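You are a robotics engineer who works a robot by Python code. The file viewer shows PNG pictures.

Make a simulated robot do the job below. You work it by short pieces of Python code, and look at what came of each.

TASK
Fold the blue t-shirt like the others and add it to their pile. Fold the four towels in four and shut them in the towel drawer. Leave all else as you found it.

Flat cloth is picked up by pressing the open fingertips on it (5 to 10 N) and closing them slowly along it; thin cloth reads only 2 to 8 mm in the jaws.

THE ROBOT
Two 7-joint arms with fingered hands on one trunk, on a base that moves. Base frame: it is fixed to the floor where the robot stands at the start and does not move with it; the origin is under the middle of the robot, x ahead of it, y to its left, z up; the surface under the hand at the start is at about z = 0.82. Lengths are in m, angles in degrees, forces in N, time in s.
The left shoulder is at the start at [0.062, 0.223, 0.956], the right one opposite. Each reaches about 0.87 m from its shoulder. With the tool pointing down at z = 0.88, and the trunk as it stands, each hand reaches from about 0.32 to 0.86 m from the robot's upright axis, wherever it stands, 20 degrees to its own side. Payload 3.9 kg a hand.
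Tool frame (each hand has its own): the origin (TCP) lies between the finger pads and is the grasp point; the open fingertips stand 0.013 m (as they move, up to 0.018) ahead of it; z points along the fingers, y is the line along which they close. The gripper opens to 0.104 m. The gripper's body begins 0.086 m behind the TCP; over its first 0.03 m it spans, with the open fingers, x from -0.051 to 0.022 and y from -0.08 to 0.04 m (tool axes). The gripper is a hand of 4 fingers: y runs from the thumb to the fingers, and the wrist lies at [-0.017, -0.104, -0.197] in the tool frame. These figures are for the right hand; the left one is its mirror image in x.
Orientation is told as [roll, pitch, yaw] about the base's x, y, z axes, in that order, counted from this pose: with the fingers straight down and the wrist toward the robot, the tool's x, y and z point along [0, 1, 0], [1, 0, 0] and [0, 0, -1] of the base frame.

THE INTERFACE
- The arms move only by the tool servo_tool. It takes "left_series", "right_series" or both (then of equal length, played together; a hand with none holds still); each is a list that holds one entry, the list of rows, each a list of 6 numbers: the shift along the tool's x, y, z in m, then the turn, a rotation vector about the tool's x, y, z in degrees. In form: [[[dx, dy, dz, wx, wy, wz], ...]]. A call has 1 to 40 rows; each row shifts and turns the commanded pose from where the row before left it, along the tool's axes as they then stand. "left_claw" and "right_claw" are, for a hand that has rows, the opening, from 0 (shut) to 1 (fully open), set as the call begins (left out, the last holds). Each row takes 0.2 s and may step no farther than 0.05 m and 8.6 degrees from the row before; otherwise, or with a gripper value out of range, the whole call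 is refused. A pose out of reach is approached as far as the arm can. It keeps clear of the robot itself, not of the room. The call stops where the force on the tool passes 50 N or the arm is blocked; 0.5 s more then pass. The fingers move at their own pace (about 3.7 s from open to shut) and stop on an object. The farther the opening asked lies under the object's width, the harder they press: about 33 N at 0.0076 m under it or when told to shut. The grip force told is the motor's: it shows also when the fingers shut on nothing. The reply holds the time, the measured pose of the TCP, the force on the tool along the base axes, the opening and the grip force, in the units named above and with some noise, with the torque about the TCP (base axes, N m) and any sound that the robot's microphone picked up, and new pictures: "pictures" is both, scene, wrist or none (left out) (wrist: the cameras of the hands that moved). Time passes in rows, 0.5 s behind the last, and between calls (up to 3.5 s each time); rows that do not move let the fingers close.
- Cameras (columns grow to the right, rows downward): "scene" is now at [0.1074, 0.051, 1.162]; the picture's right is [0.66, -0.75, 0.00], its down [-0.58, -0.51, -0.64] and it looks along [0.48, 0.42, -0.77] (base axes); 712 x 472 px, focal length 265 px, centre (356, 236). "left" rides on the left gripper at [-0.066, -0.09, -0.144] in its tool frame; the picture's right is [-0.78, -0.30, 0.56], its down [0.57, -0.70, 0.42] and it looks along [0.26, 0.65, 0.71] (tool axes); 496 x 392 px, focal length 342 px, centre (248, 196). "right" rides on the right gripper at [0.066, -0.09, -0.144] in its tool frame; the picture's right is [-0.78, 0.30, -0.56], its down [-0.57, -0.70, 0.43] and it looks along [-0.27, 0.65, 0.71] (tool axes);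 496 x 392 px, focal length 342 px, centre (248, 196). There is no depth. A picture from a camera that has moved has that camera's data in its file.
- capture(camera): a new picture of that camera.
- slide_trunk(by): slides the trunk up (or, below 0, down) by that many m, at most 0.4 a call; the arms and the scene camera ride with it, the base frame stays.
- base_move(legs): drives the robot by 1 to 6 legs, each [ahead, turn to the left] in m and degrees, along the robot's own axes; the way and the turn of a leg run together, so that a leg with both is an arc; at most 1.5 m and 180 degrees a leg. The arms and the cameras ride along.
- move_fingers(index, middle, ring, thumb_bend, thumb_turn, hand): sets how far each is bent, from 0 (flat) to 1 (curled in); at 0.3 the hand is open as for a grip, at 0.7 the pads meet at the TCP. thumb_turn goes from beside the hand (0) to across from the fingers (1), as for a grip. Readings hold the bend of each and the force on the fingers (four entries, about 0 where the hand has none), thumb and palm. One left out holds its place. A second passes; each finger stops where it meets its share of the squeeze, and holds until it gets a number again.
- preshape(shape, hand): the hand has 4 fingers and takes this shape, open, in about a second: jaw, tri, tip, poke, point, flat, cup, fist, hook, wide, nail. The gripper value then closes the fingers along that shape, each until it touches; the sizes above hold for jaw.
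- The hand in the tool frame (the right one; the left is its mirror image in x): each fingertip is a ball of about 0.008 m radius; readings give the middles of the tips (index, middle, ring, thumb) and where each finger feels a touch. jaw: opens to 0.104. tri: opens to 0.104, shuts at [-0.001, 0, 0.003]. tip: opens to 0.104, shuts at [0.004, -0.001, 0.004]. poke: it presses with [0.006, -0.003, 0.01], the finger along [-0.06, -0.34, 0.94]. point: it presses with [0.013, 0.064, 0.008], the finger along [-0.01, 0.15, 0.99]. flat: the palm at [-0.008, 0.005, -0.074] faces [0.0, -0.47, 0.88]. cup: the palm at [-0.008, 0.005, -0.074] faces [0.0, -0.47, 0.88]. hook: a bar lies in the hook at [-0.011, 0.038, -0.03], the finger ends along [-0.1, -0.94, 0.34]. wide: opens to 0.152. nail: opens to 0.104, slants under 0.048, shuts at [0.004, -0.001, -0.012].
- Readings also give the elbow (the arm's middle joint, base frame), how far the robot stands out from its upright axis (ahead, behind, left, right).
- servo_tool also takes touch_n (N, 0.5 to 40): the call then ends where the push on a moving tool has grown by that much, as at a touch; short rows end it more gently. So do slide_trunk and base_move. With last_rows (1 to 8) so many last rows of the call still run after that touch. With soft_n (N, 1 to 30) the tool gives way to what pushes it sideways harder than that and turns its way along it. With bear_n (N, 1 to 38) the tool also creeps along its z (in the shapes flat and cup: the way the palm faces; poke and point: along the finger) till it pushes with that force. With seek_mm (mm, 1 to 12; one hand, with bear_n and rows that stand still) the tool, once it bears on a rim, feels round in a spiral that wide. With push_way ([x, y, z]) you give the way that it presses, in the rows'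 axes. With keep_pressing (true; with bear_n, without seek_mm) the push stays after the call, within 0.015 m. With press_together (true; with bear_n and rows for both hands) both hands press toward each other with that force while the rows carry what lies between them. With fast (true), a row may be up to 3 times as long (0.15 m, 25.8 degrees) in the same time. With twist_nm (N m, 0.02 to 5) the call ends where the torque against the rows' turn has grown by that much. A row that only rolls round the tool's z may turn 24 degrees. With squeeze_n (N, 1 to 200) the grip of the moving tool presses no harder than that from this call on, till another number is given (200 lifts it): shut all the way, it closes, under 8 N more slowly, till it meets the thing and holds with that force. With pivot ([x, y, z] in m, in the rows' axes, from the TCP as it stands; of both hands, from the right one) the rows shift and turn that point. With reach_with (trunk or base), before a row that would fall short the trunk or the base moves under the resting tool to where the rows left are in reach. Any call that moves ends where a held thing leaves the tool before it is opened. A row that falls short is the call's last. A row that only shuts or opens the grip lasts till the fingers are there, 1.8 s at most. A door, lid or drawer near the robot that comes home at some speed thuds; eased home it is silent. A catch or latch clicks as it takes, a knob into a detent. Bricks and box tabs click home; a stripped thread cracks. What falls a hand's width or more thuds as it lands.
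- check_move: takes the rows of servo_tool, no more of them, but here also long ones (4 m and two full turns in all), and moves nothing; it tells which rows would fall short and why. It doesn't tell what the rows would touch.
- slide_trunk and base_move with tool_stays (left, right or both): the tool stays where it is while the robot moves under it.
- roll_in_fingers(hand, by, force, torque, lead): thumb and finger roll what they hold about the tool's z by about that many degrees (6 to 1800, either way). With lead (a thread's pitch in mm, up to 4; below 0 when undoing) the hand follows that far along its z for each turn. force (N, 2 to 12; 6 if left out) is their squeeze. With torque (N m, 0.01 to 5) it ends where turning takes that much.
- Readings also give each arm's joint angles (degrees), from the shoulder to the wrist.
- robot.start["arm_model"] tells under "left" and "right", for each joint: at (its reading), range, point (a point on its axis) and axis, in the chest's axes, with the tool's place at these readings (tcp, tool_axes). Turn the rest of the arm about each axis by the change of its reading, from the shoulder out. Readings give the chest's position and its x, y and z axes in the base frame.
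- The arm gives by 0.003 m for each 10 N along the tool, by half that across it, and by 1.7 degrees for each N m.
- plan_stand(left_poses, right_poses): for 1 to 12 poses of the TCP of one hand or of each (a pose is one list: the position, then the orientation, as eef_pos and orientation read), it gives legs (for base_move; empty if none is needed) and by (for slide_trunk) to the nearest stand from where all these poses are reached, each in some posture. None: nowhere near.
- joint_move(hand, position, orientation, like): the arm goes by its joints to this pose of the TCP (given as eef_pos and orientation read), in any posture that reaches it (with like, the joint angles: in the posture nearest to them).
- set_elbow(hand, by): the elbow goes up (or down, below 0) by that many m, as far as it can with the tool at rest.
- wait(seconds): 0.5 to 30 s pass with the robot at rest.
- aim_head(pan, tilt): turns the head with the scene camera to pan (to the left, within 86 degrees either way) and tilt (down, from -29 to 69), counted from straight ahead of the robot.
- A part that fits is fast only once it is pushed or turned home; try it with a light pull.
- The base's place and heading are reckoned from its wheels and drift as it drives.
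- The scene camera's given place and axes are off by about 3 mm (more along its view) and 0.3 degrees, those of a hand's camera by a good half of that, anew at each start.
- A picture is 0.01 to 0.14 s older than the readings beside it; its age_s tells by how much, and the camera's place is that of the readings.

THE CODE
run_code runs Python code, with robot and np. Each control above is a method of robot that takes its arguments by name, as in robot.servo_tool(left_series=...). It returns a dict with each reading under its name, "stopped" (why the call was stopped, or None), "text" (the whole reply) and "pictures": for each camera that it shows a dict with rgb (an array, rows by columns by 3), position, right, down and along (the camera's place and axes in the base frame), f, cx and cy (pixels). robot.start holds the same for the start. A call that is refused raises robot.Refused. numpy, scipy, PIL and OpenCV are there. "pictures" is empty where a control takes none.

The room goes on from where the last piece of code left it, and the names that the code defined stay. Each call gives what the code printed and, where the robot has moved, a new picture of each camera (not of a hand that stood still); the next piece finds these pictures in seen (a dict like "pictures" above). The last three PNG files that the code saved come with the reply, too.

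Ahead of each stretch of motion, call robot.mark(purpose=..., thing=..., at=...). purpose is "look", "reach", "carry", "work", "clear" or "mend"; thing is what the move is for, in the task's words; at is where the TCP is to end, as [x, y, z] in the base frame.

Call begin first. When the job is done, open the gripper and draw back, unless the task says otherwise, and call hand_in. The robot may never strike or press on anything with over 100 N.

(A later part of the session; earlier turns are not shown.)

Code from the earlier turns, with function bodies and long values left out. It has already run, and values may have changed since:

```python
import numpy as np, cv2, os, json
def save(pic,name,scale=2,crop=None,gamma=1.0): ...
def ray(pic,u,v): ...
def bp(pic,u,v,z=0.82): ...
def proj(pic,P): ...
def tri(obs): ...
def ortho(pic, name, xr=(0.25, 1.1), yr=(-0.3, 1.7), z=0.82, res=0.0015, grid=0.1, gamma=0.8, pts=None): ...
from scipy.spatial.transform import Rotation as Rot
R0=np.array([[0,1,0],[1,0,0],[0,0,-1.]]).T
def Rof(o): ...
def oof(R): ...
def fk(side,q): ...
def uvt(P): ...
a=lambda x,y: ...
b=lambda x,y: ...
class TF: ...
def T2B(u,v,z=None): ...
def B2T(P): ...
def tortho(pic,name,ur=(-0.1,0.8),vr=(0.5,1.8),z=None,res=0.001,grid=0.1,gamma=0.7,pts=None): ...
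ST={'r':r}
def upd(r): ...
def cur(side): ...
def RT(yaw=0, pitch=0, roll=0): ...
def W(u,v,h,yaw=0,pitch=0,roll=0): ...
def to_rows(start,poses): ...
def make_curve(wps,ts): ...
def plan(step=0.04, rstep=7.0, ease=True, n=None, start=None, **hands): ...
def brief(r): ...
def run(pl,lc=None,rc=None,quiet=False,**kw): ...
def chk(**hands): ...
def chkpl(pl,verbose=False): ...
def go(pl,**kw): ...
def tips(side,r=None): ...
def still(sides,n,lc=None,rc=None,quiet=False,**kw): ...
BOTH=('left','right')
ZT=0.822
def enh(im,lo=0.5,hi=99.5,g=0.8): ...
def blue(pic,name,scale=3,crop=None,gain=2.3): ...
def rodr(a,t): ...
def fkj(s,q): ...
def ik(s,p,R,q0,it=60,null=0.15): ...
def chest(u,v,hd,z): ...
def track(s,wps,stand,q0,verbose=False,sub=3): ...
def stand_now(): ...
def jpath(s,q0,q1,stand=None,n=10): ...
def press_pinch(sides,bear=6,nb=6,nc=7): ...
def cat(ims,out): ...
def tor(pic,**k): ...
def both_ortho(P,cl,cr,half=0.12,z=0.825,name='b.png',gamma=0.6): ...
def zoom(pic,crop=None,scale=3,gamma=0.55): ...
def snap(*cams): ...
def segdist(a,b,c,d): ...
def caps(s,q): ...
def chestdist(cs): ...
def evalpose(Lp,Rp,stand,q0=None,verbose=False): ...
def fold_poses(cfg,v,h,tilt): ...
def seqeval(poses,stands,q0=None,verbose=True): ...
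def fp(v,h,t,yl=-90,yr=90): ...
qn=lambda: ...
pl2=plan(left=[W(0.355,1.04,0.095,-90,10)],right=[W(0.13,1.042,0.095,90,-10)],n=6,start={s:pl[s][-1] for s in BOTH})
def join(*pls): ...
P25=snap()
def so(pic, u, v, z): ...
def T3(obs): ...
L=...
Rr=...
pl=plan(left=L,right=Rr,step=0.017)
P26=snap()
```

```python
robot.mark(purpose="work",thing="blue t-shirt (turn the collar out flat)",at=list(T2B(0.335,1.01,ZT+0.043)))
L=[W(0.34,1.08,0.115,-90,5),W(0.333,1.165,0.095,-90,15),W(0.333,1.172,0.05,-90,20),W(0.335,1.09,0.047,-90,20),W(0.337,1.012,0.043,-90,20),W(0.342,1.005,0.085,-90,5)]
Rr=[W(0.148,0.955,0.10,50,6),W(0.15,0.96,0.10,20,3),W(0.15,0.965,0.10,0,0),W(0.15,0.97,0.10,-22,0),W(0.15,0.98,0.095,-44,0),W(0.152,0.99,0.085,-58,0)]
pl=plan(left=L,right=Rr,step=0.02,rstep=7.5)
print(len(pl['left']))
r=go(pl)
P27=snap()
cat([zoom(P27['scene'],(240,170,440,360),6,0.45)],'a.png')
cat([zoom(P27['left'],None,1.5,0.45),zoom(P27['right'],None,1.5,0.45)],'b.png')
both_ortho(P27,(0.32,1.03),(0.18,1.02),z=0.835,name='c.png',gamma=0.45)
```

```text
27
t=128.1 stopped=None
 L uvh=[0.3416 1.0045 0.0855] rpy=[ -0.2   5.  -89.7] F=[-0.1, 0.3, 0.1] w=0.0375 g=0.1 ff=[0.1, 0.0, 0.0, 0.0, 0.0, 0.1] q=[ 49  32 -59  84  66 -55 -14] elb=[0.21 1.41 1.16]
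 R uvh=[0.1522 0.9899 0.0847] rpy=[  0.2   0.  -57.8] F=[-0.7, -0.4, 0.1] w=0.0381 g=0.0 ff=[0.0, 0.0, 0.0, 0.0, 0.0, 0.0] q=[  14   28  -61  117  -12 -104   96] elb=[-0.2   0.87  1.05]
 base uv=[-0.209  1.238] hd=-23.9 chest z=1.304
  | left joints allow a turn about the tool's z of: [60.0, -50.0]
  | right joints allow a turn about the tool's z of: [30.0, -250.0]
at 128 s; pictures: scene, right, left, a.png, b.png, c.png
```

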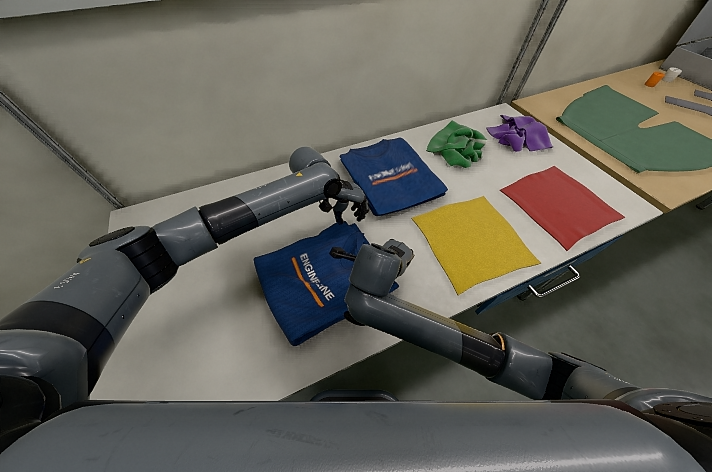

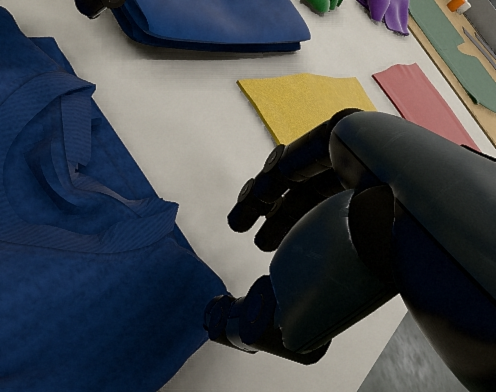

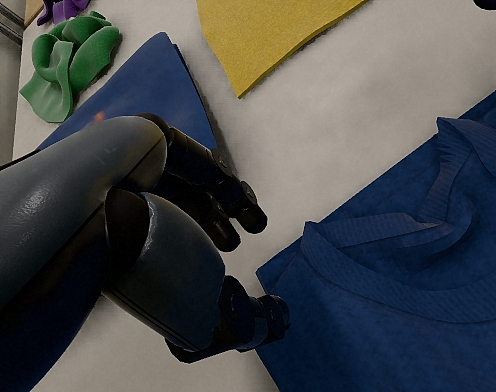

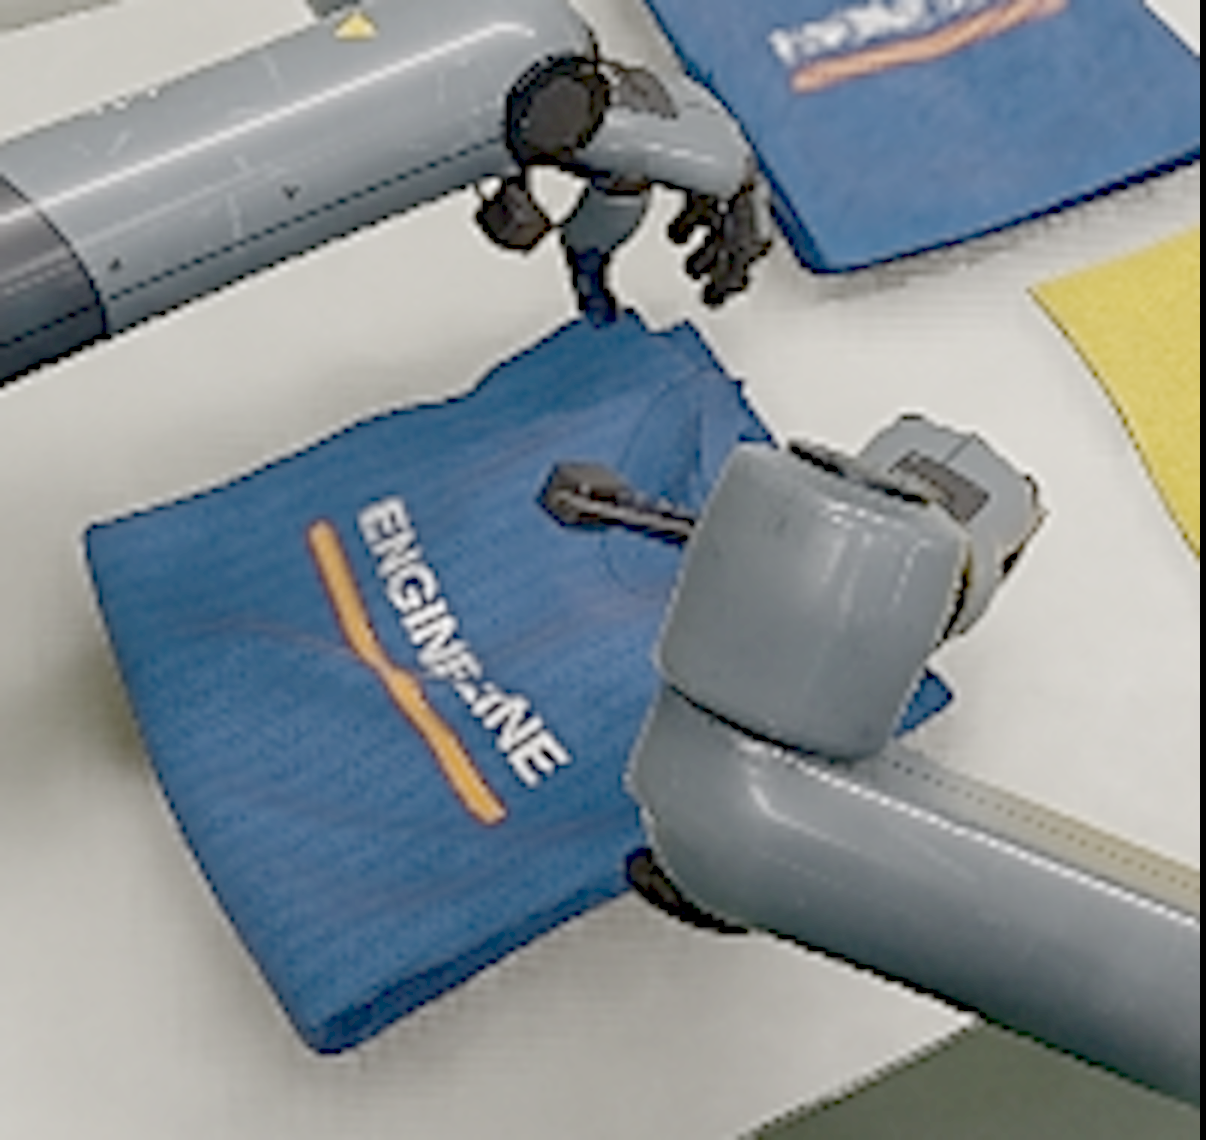

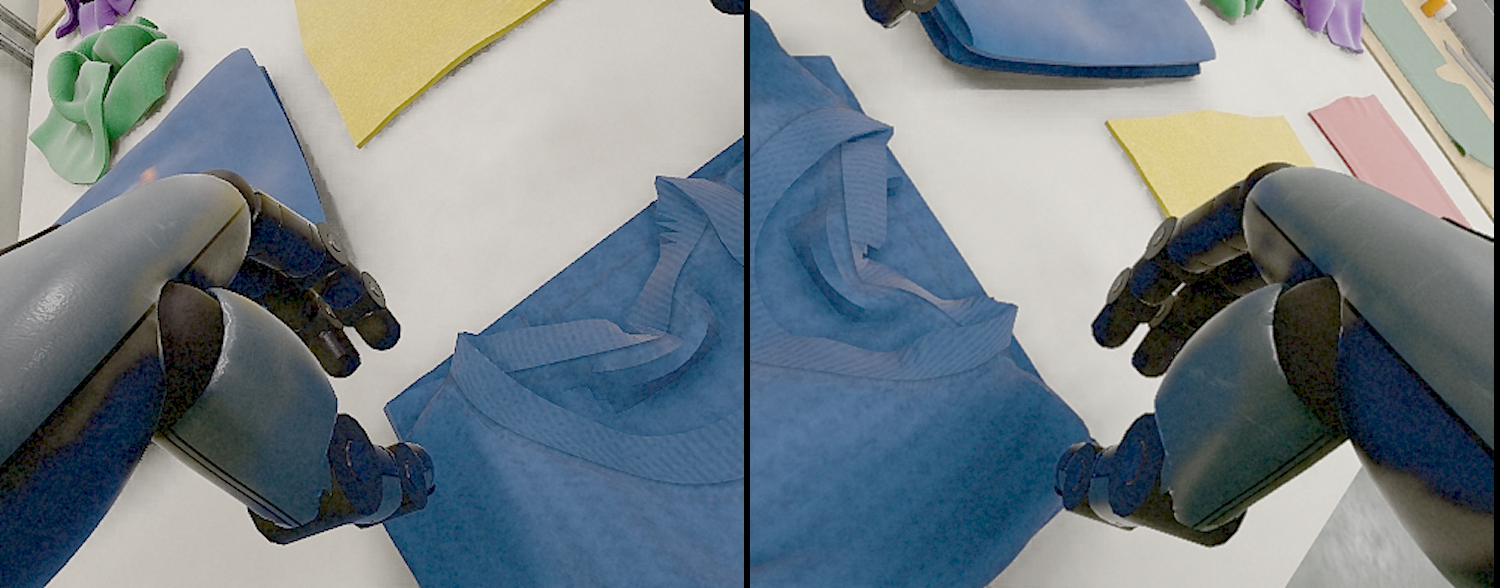

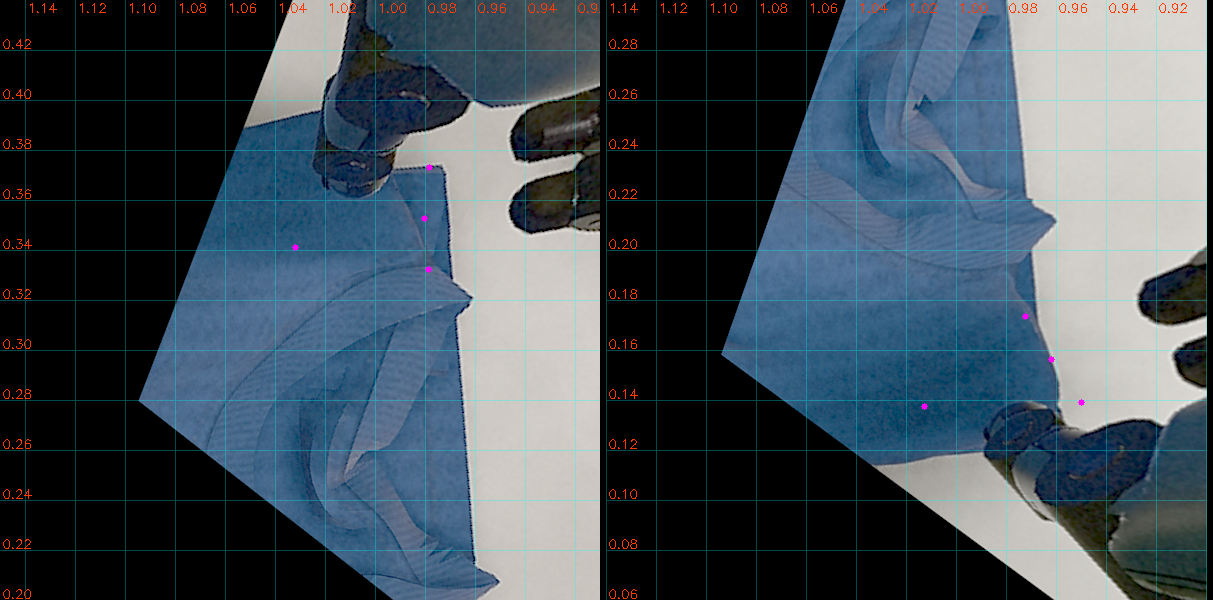

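```python
def RW(a,l,h,yaw=0,pitch=0,roll=0,st=None):
    st=st or stand_now();c,s=np.cos(np.radians(st[2])),np.sin(np.radians(st[2]))
    return W(st[0]+c*a-s*l,st[1]+s*a+c*l,h,yaw+st[2],pitch,roll)
L=[W(0.346,1.046,0.05,-90),W(0.346,1.046,0.012,-90),W(0.346,1.05,0.12,-90),W(0.35,1.07,0.26,-65,-5),RW(0.56,0.1,0.36,0,-15)]
Rr=[W(0.151,1.035,0.05,-72),W(0.151,1.035,0.012,-72),W(0.151,1.04,0.12,-72),W(0.175,0.98,0.26,-47,-5),RW(0.56,-0.1,0.36,18,-15)]
chk(left=L,right=Rr)
res=seqeval(list(zip(L,Rr)),[stand_now()]*5,qn())
print('place')
res=seqeval([(W(0.37,0.865,0.30,0,-15),W(0.37,0.665,0.30,18,-15)),(W(0.57,0.865,0.07,0,-10),W(0.57,0.665,0.07,18,-10)),(W(0.615,0.865,0.06,0,0),W(0.615,0.665,0.06,18,0))],[(-0.2,0.75,0,1.2)]*3,res[-1]['q'])
```

```text
every row is in reach
left fingertips at the last pose, as now bent (base frame): [[0.728, 1.163, 1.185], [0.735, 1.181, 1.184], [0.742, 1.201, 1.188], [0.683, 1.189, 1.172]]
right fingertips at the last pose, as now bent (base frame): [[0.663, 1.001, 1.186], [0.662, 0.981, 1.185], [0.661, 0.96, 1.189], [0.611, 0.994, 1.172]]
(np.float64(-0.2081296006296866), np.float64(1.2377941945364714), np.float64(-23.85275710291424), np.float64(1.304)) err 0.000 mg 17 chest -0.053 arms 0.054 {'left': [41, 38, -57, 88, 68, -47, -21], 'right': [-6, -4, -49, 99, -44, -98, 88]}
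(np.float64(-0.2081296006296866), np.float64(1.2377941945364714), np.float64(-23.85275710291424), np.float64(1.304)) err 0.000 mg 20 chest -0.054 arms 0.054 {'left': [40, 35, -59, 81, 68, -44, -25], 'right': [-7, -3, -48, 93, -44, -93, 92]}
(np.float64(-0.2081296006296866), np.float64(1.2377941945364714), np.float64(-23.85275710291424), np.float64(1.304)) err 0.000 mg 11 chest -0.072 arms 0.054 {'left': [44, 43, -53, 97, 70, -54, -16], 'right': [-7, -10, -48, 106, -51, -104, 78]}
(np.float64(-0.2081296006296866), np.float64(1.2377941945364714), np.float64(-23.85275710291424), np.float64(1.304)) err 0.000 mg 9 chest -0.052 arms 0.060 {'left': [43, 54, -44, 118, 54, -62, 24], 'right': [5, -10, -39, 124, -43, -106, 40]}
(np.float64(-0.2081296006296866), np.float64(1.2377941945364714), np.float64(-23.85275710291424), np.float64(1.304)) err 0.000 mg 12 chest 0.056 arms 0.071 {'left': [47, 53, -44, 132, 26, -92, 70], 'right': [29, 24, -21, 129, 20, -93, 27]}
place
(-0.2, 0.75, 0, 1.2) err 0.000 mg 12 chest 0.096 arms 0.071 {'left': [59, 64, -48, 132, 39, -87, 74], 'right': [46, 51, -32, 129, 40, -83, 49]}
(-0.2, 0.75, 0, 1.2) err 0.000 mg 52 chest 0.067 arms 0.067 {'left': [60, 35, -67, 70, 29, -50, 64], 'right': [54, 29, -52, 67, 36, -45, 32]}
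(-0.2, 0.75, 0, 1.2) err 0.012 mg 13 chest 0.040 arms 0.064 {'left': [74, 14, -69, 25, 58, -45, 35], 'right': [80, 9, -83, 15, 93, -39, 3]}
at 128 s; pictures: scene
```

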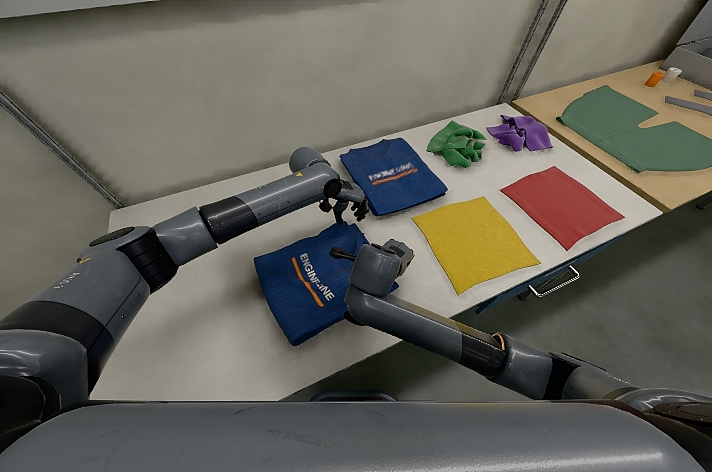

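```python
robot.mark(purpose="reach",thing="folded blue t-shirt",at=list(T2B(0.151,1.035,ZT+0.014)))
pl=plan(left=[W(0.346,1.044,0.062,-90),W(0.346,1.045,0.028,-90)],right=[W(0.151,1.033,0.062,-72),W(0.151,1.035,0.028,-72)],n=10)
r=go(pl,lc=0.8,rc=0.8)
P28=snap('left','right')
both_ortho(P28,(0.32,1.03),(0.18,1.02),z=0.832,name='c.png',gamma=0.45)
```

```text
t=130.6 stopped=None
 L uvh=[0.3458 1.0452 0.0276] rpy=[  0.1  -0.1 -90.1] F=[0.1, 0.1, 0.0] w=0.0825 g=0.0 ff=[0.0, 0.0, 0.0, 0.0, 0.0, 0.0] q=[ 42  36 -59  84  69 -45 -23] elb=[0.19 1.44 1.14]
 R uvh=[0.1513 1.0346 0.0274] rpy=[ -0.2  -0.1 -72.3] F=[-1.1, -0.1, 0.6] w=0.0831 g=0.1 ff=[0.1, 0.0, 0.0, 0.1, 0.0, 0.0] q=[  13   15  -65  101  -16 -108  112] elb=[-0.18  0.93  1.03]
 base uv=[-0.209  1.238] hd=-23.9 chest z=1.304
  | left joints allow a turn about the tool's z of: [60.0, -30.0]
  | right joints allow a turn about the tool's z of: [20.0, -130.0]
at 131 s; pictures: scene, right, left, c.png
```

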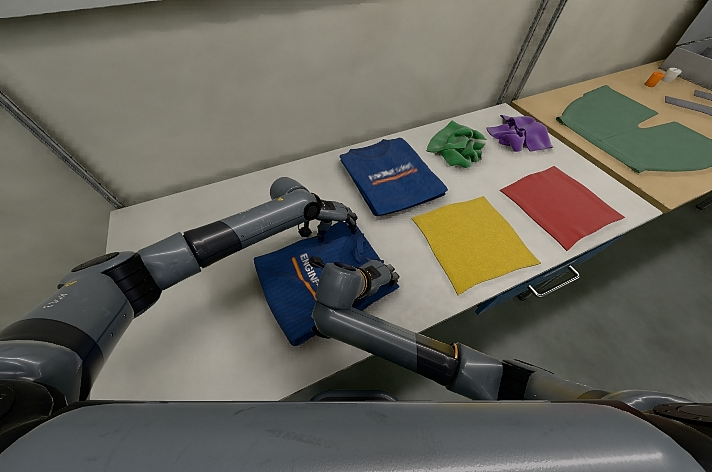

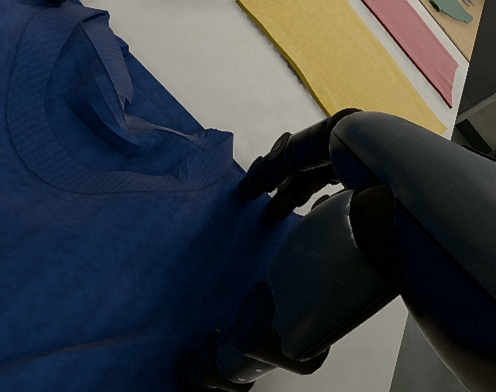

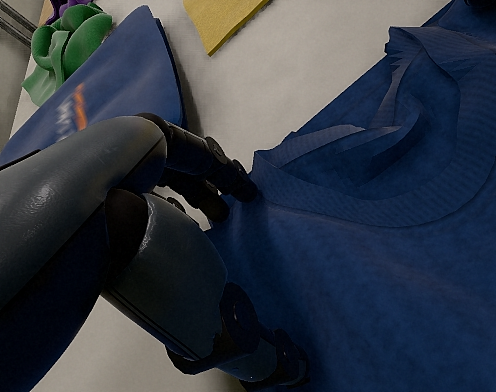

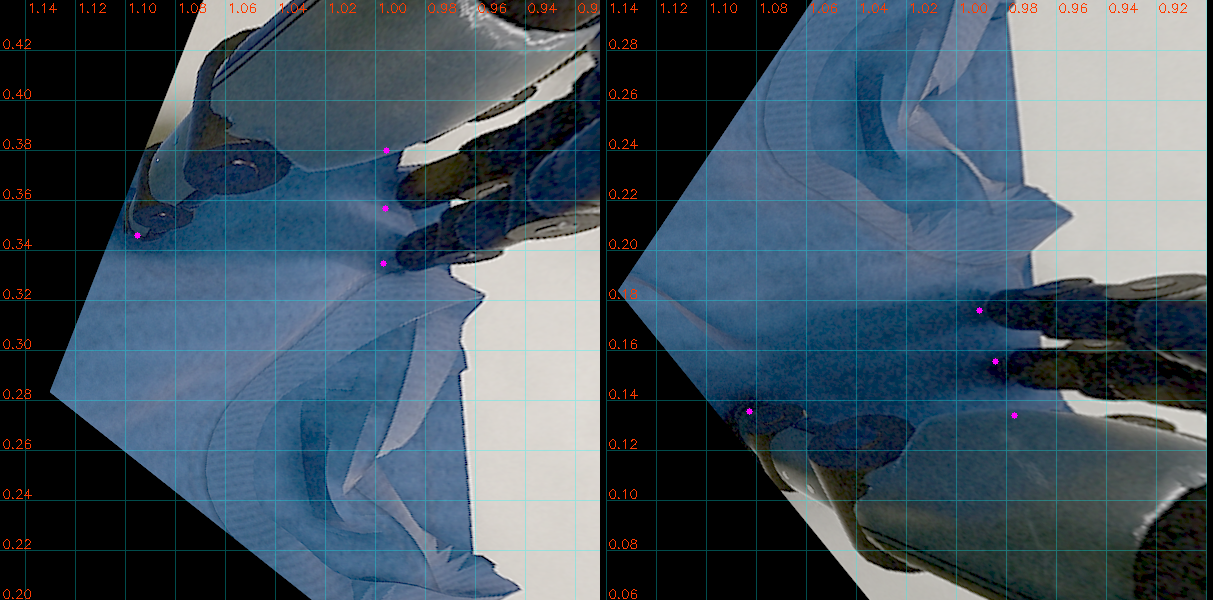

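```python
pl=plan(left=[W(0.346,1.052,0.02,-90)],right=[W(0.151,1.042,0.02,-72)],n=2,ease=False)
r=go(pl,quiet=True)
r=press_pinch(BOTH,bear=9,nb=5,nc=8)
print(r['left_fingertips'],r['right_fingertips'])
P29=snap()
robot.mark(purpose="carry",thing="folded blue t-shirt",at=list(T2B(0.57,0.665,ZT+0.07)))
pl=plan(left=[W(0.347,1.057,0.085,-90)],right=[W(0.149,1.047,0.085,-70)],step=0.015)
r=go(pl)
print(r['left_fingertips'],r['right_fingertips'])
P30=snap()
cat([zoom(P29['left'],None,1.5,0.45),zoom(P29['right'],None,1.5,0.45)],'a.png')
cat([zoom(P30['left'],None,1.5,0.45),zoom(P30['right'],None,1.5,0.45)],'b.png')
cat([zoom(P30['scene'],(240,170,440,360),6,0.45)],'c.png')
```

```text
t=132.7 stopped=None
 L uvh=[0.3459 1.051  0.0168] rpy=[  0.3  -0.1 -90.1] F=[-0.8, -0.8, 8.8] w=0.0840 g=0.0 ff=[0.1, 0.0, 0.1, 0.1, 0.0, 0.0] q=[ 41  36 -59  82  69 -44 -25] elb=[0.19 1.44 1.13]
 R uvh=[0.1502 1.0421 0.0143] rpy=[  0.3   0.  -71.8] F=[-0.7, -0.4, 7.9] w=0.0828 g=0.0 ff=[0.0, 0.0, 0.1, 0.0, 0.1, 0.0] q=[  12   15  -66   99  -17 -106  113] elb=[-0.18  0.93  1.03]
 base uv=[-0.209  1.238] hd=-23.9 chest z=1.304
  | left joints allow a turn about the tool's z of: [60.0, -30.0]
  | right joints allow a turn about the tool's z of: [30.0, -150.0]
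left [[0.335  1.0024 0.8341]
 [0.3582 1.0028 0.834 ]
 [0.3801 1.0015 0.8386]
 [0.3458 1.102  0.8352]]
right [[0.1755 0.9987 0.8327]
 [0.1553 0.9915 0.831 ]
 [0.1335 0.9844 0.8362]
 [0.134  1.0889 0.8335]]
t=138.3 stopped=None
 L uvh=[0.3457 1.0522 0.0172] rpy=[  0.2   0.1 -90.1] F=[-2.0, 1.8, 9.6] w=0.0000 g=32.3 ff=[0.1, 0.0, 0.0, 0.1, 0.0, 0.1] q=[ 41  36 -59  83  69 -44 -25] elb=[0.19 1.44 1.13]
 R uvh=[0.151  1.0435 0.0158] rpy=[  0.5   0.  -71.8] F=[0.6, 0.2, 10.0] w=0.0000 g=32.9 ff=[0.0, 0.0, 0.1, 0.0, 0.1, 0.0] q=[  12   14  -66   99  -17 -106  113] elb=[-0.18  0.93  1.03]
 base uv=[-0.209  1.238] hd=-23.9 chest z=1.304
  | left joints allow a turn about the tool's z of: [60.0, -30.0]
  | right joints allow a turn about the tool's z of: [30.0, -150.0]
[[-0.0061, -0.0031, 0.0021], [0.0106, -0.0015, 0.0026], [0.0289, 0.001, 0.0003], [0.0001, -0.0278, 0.0021]] [[0.0072, 0.0026, 0.0036], [-0.0116, 0.005, 0.0036], [-0.029, 0.0007, 0.0003], [0.0, -0.0217, 0.0033]]
t=140.2 stopped=None
 L uvh=[0.3477 1.0564 0.0797] rpy=[  0.1  -0.1 -90.1] F=[-1.4, -0.2, -0.6] w=0.0000 g=33.1 ff=[0.0, 0.0, 0.0, 0.0, 0.1, 0.0] q=[ 42  42 -56  93  69 -50 -19] elb=[0.2  1.47 1.16]
 R uvh=[0.1495 1.0458 0.0803] rpy=[ -0.5   0.  -70.2] F=[1.0, -0.1, -0.2] w=0.0000 g=33.1 ff=[0.1, 0.1, 0.1, 0.1, 0.1, 0.0] q=[  14   14  -64  108  -18 -115  106] elb=[-0.17  0.93  1.03]
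 base uv=[-0.209  1.238] hd=-23.9 chest z=1.304
  | left joints allow a turn about the tool's z of: [80.0, -40.0]
  | right joints allow a turn about the tool's z of: [10.0, -330.0]
[[-0.0066, -0.0019, 0.0027], [0.0106, -0.0015, 0.0026], [0.0289, 0.001, 0.0003], [0.0001, -0.027, 0.0014]] [[0.0072, 0.0026, 0.0036], [-0.0108, 0.0033, 0.0038], [-0.029, 0.0007, 0.0003], [0.0, -0.0217, 0.0033]]
at 140 s; pictures: scene, right, left, a.png, b.png, c.png
```

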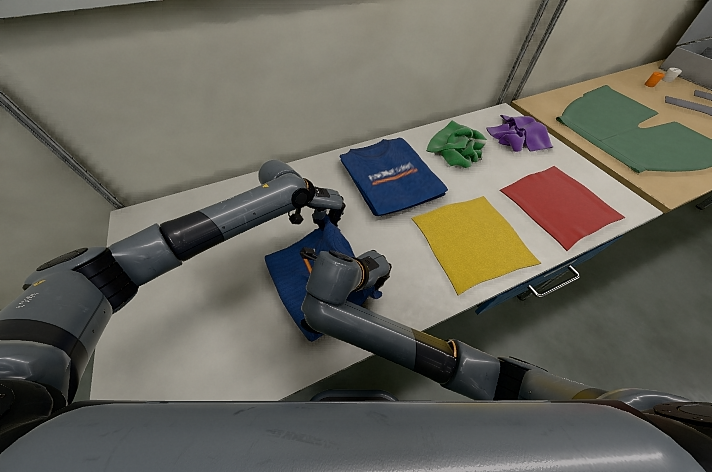

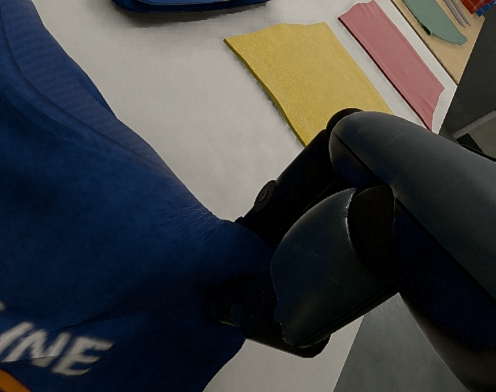

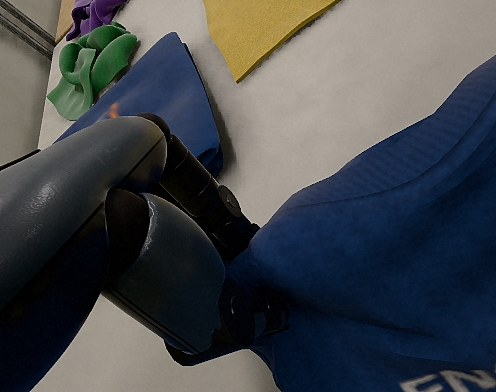

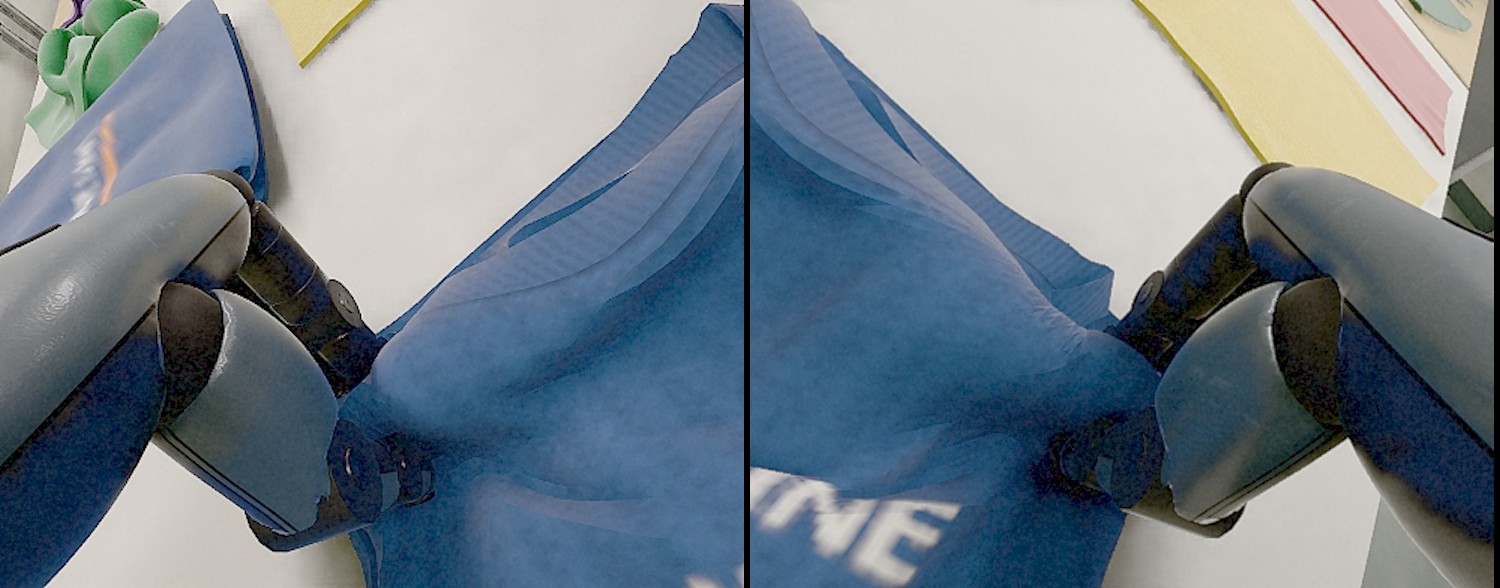

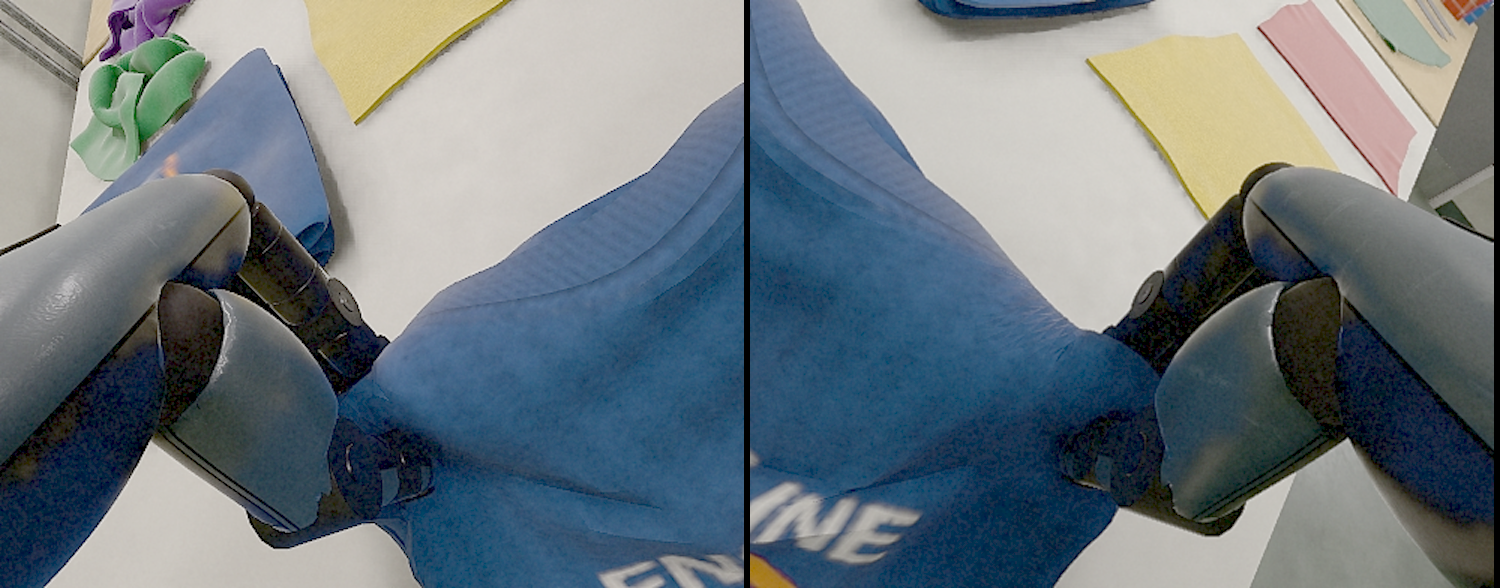

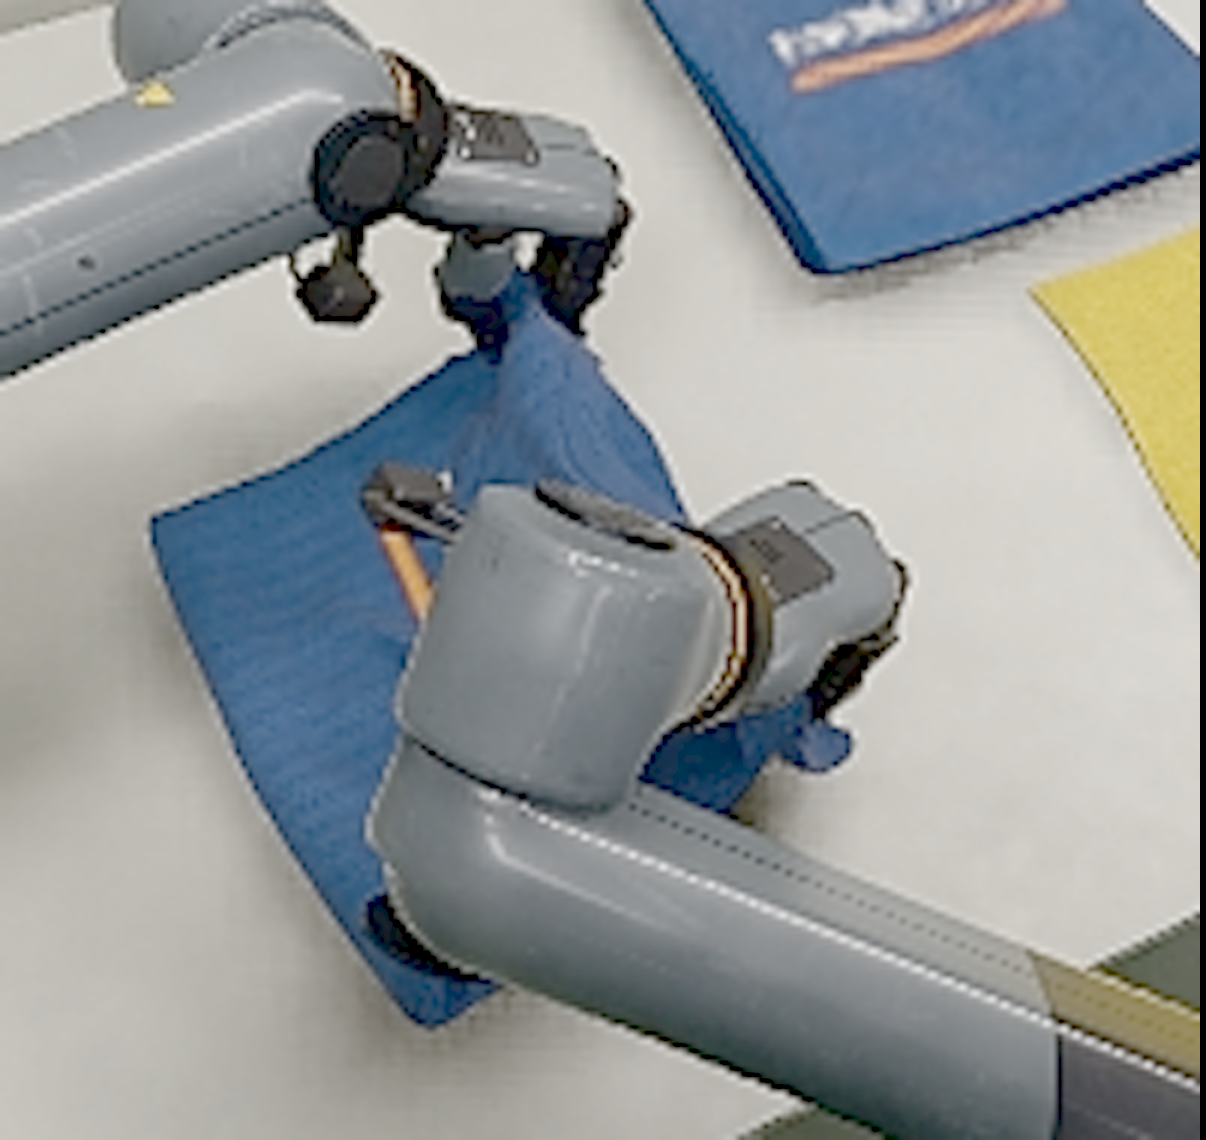

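```python
def pair(cu,cv,h,al,d,yl,yr,pitch=0):
    # two hands a distance d apart; al = turn of the pair from the square pose (left hand at +v); pitch about the pair's line
    e=np.array([-np.sin(np.radians(al)),np.cos(np.radians(al))])*d/2
    out=[]
    for sg,y in ((1,yl),(-1,yr)):
        R=Rot.from_euler('z',al+np.degrees(TF.th),degrees=True).as_matrix()@Rot.from_euler('y',pitch,degrees=True).as_matrix()@Rot.from_euler('z',y,degrees=True).as_matrix()@R0
        out.append((T2B(cu+sg*e[0],cv+sg*e[1],ZT+h),R))
    return out
def pairs(lst): 
    ps=[pair(*a) for a in lst];return dict(left=[p[0] for p in ps],right=[p[1] for p in ps])
D=0.199;YL,YR=-3,17
pl=plan(**pairs([(0.262,1.045,0.15,-75,D,YL,YR,-4),(0.28,1.03,0.24,-55,D,YL,YR,-9),(0.295,1.015,0.31,-35,D,YL,YR,-13),(0.30,1.01,0.33,-24,D,YL,YR,-15)]),step=0.022,rstep=5)
r=go(pl)
print(r['left_fingertips'],r['right_fingertips'])
```

```text
t=144.7 stopped=None
 L uvh=[0.3414 1.1007 0.331 ] rpy=[  0.5 -14.7 -27. ] F=[-0.6, -1.5, -0.6] w=0.0000 g=33.3 ff=[0.1, 0.1, 0.0, 0.0, 0.0, 0.0] q=[ 39  48 -42 131  20 -89  64] elb=[0.19 1.5  1.17]
 R uvh=[0.2586 0.9189 0.33  ] rpy=[ -4.1 -14.4  -6.8] F=[0.0, 1.6, -0.2] w=0.0000 g=33.1 ff=[0.0, 0.0, 0.0, 0.1, 0.1, 0.0] q=[ 28  36 -29 131  19 -88  36] elb=[-0.14  0.81  1.11]
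 base uv=[-0.209  1.238] hd=-23.9 chest z=1.304
  | left joints allow a turn about the tool's z of: [250.0, -90.0]
  | right joints allow a turn about the tool's z of: [50.0, -230.0]
[[-0.0058, -0.0031, 0.0022], [0.0111, 0.0002, 0.0042], [0.0301, 0.0021, 0.0011], [0.0048, -0.026, 0.0021]] [[0.0063, 0.0037, 0.0047], [-0.0109, 0.0018, 0.0048], [-0.0295, -0.0018, -0.0009], [0.0033, -0.0207, 0.0028]]
at 145 s; pictures: scene, right, left
```

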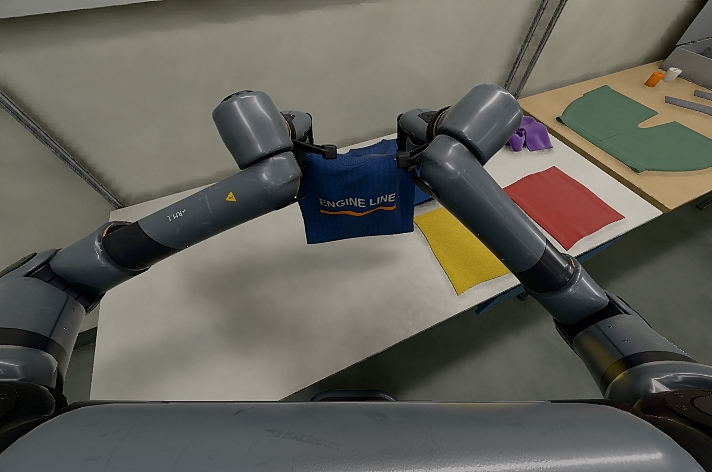

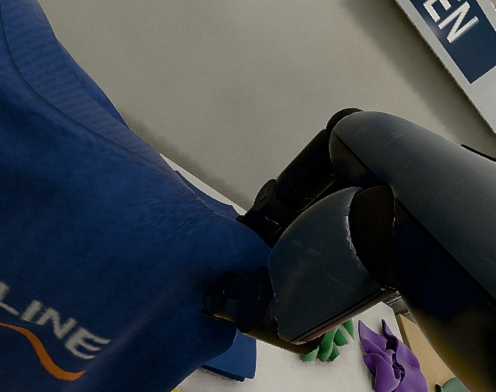

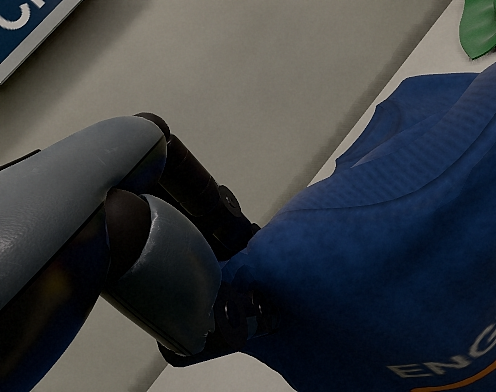

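```python
st=stand_now()
def rel(P,st):
    t=B2T(P);d=t[:2]-np.array(st[:2]);c,s=np.cos(np.radians(st[2])),np.sin(np.radians(st[2]))
    return np.round([c*d[0]+s*d[1],-s*d[0]+c*d[1],P[2]],3)
for z in (0.2,0.3,0.4,0.6,0.8):
    print(z,rel(bp(P26['right'],53,72,z),st),rel(bp(P26['right'],53,5,z),st),'rim',rel(bp(P26['right'],90,68,z),st),rel(bp(P26['right'],58,27,z),st))
cat([zoom(P26['right'],(0,0,200,170),5,0.35)],'a.png')
```

```text
0.2 [-0.104  0.114  0.2  ] [-0.287  0.218  0.2  ] rim [-0.088  0.206  0.2  ] [-0.222  0.195  0.2  ]
0.3 [-0.045  0.077  0.3  ] [-0.208  0.17   0.3  ] rim [-0.032  0.159  0.3  ] [-0.15   0.149  0.3  ]
0.4 [0.013 0.041 0.4  ] [-0.129  0.122  0.4  ] rim [0.025 0.112 0.4  ] [-0.078  0.104  0.4  ]
0.6 [ 0.129 -0.032  0.6  ] [0.03  0.025 0.6  ] rim [0.138 0.018 0.6  ] [0.065 0.012 0.6  ]
0.8 [ 0.246 -0.104  0.8  ] [ 0.188 -0.071  0.8  ] rim [ 0.25  -0.075  0.8  ] [ 0.208 -0.079  0.8  ]
at 145 s; pictures: a.png
```

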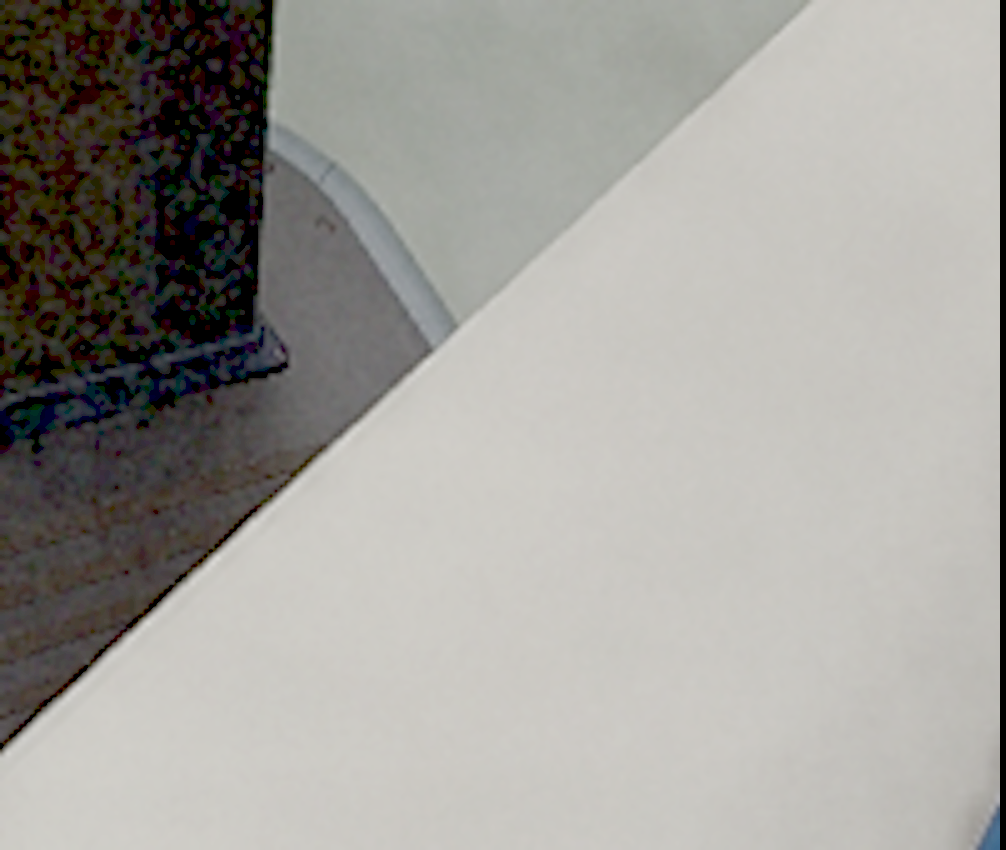

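```python
robot.mark(purpose="carry",thing="folded blue t-shirt",at=list(T2B(0.57,0.665,ZT+0.07)))
r=upd(robot.base_move(legs=[[0,-61.5],[0.50,0],[0,85.4]]));brief(r)
print(r['left_fingertips'],r['right_fingertips'])
P31=snap()
tortho(P31['scene'],'a.png',vr=(-0.1,1.75),ur=(-0.1,0.85),grid=0.1,res=0.00125,z=0.828,gamma=0.6)
```

```text
t=154.3 stopped=None
 L uvh=[0.3943 0.8162 0.33  ] rpy=[  0.7 -14.8  -5.3] F=[0.1, -1.5, -0.5] w=0.0000 g=33.0 ff=[0.1, 0.0, 0.1, 0.0, 0.0, 0.0] q=[ 39  48 -42 131  19 -89  63] elb=[0.11 1.13 1.17]
 R uvh=[0.3851 0.6166 0.3303] rpy=[ -4.1 -14.4  15.3] F=[-0.6, 1.5, -0.5] w=0.0000 g=32.7 ff=[0.0, 0.0, 0.0, 0.0, 0.0, 0.1] q=[ 28  36 -28 131  19 -87  36] elb=[0.05 0.37 1.11]
 base uv=[-0.167  0.742] hd=-1.8 chest z=1.305
[[-0.0071, -0.0023, 0.0033], [0.0116, 0.0013, 0.004], [0.0301, 0.0021, 0.0011], [0.0055, -0.0246, 0.0021]] [[0.0063, 0.0037, 0.0047], [-0.0109, 0.0018, 0.0048], [-0.0295, -0.0018, -0.0009], [0.0031, -0.0209, 0.0033]]
at 154 s; pictures: scene, right, left, a.png
```

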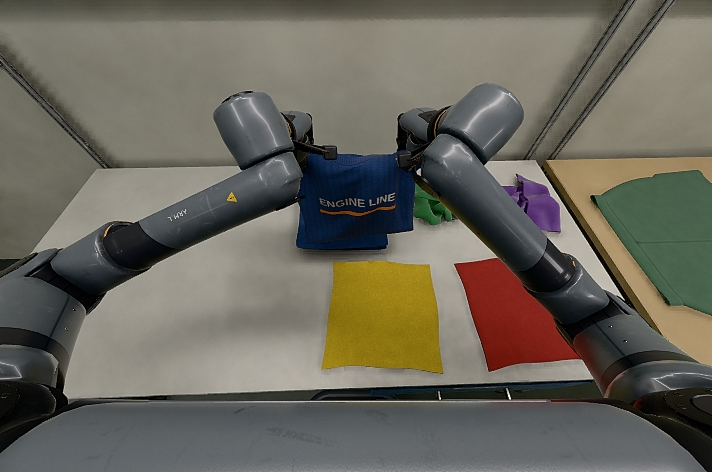

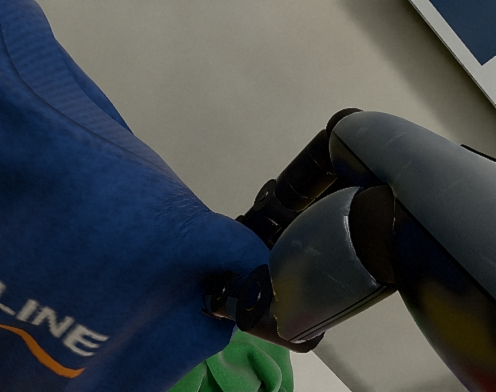

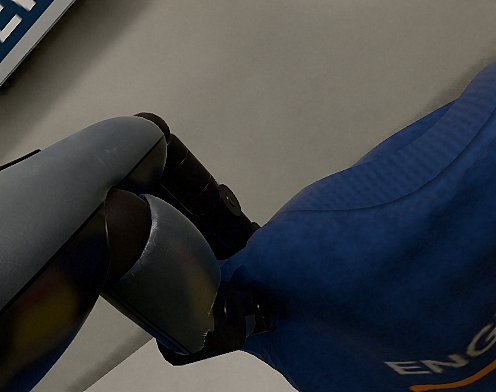

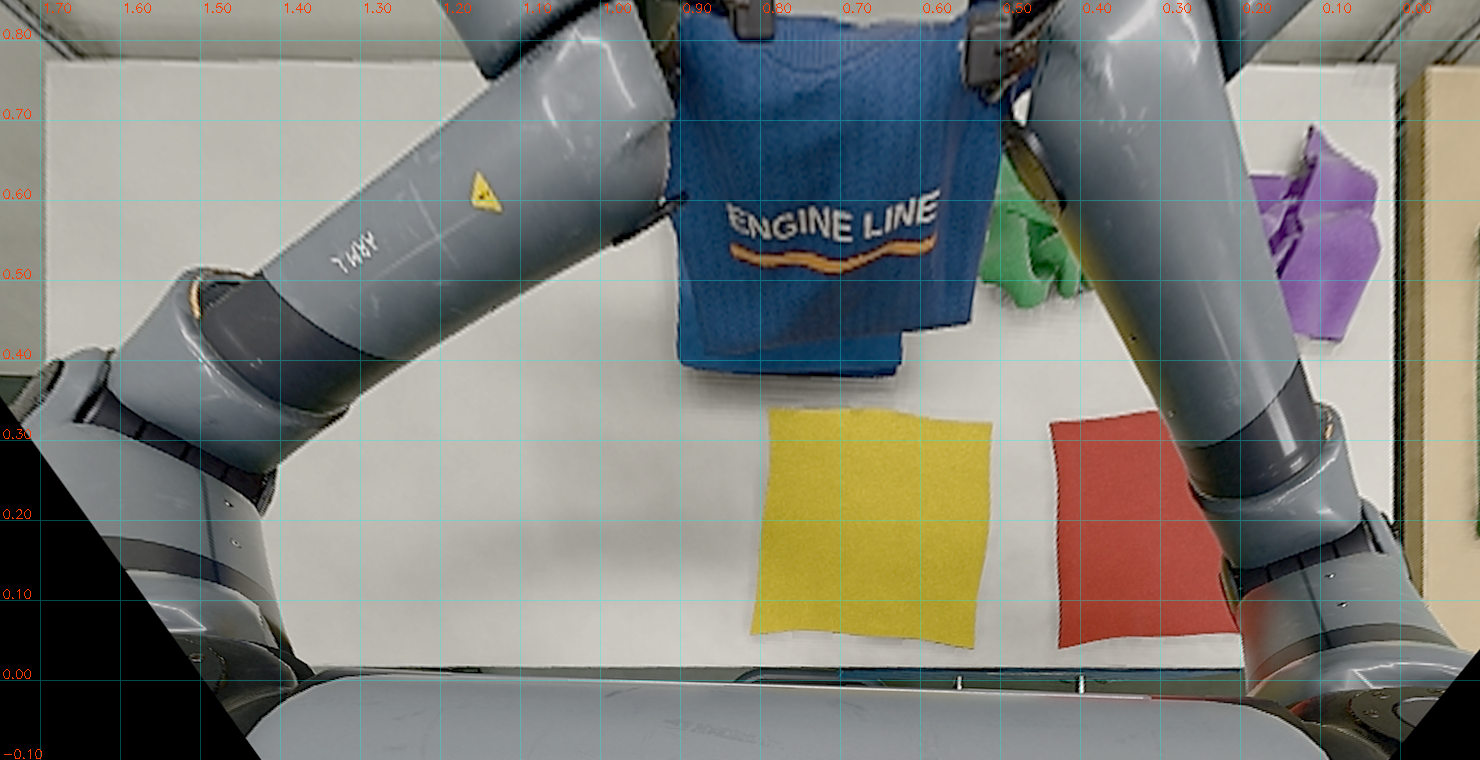

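```python
def shiftTF(du,dv,dth=0,about=(0,0.8)):
    # features seen at +du,+dv (and turned by dth about 'about') from where they should be
    c=T2B(*about)[:2];c2=T2B(about[0]+du,about[1]+dv)[:2]
    a=np.radians(dth);Rm=np.array([[np.cos(a),-np.sin(a)],[np.sin(a),np.cos(a)]])
    TF.o=c2+Rm@(TF.o-c);TF.th+=a
shiftTF(0.008,-0.013)
brief(ST['r'])
D=0.196
lay=pairs([(0.385,0.775,0.28,-2,D,YL,YR,-15),(0.41,0.776,0.235,-2,D,YL,YR,-15),(0.48,0.776,0.18,-2,D,YL,YR,-13),(0.54,0.776,0.115,-2,D,YL,YR,-9),(0.568,0.776,0.068,-2,D,YL,YR,-4)])
ext=pairs([(0.572,0.776,0.052,-2,D,YL,YR,0),(0.615,0.776,0.052,-2,D,YL,YR,0)])
c=chk(left=lay['left']+ext['left'],right=lay['right']+ext['right'])
```

```text
t=154.3 stopped=None
 L uvh=[0.3863 0.8292 0.33  ] rpy=[  0.7 -14.8  -5.3] F=[0.1, -1.5, -0.5] w=0.0000 g=33.0 ff=[0.1, 0.0, 0.1, 0.0, 0.0, 0.0] q=[ 39  48 -42 131  19 -89  63] elb=[0.1  1.14 1.17]
 R uvh=[0.3771 0.6296 0.3303] rpy=[ -4.1 -14.4  15.3] F=[-0.6, 1.5, -0.5] w=0.0000 g=32.7 ff=[0.0, 0.0, 0.0, 0.0, 0.0, 0.1] q=[ 28  36 -28 131  19 -87  36] elb=[0.05 0.38 1.11]
 base uv=[-0.175  0.755] hd=-1.8 chest z=1.305
left hand would fall short: row 7 (row 7: the arm is stretched; short by 0.005 m and 0.0 degrees; the last pose is in reach with the trunk moved by -0.05 m; with reach_with the robot looks for a place from which the rows are in reach)
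right hand would fall short: row 7 (row 7: the arm is stretched; short by 0.026 m and 0.0 degrees; the last pose is in reach with the trunk moved by -0.1 m; with reach_with the robot looks for a place from which the rows are in reach)
left fingertips at the last pose, as now bent (base frame): [[0.999, 0.946, 0.871], [1.003, 0.964, 0.87], [1.004, 0.983, 0.873], [0.977, 0.96, 0.872]]
right fingertips at the last pose, as now bent (base frame): [[1.007, 0.766, 0.869], [1.011, 0.748, 0.869], [1.013, 0.729, 0.875], [0.986, 0.754, 0.871]]
at 155 s; pictures: scene
```

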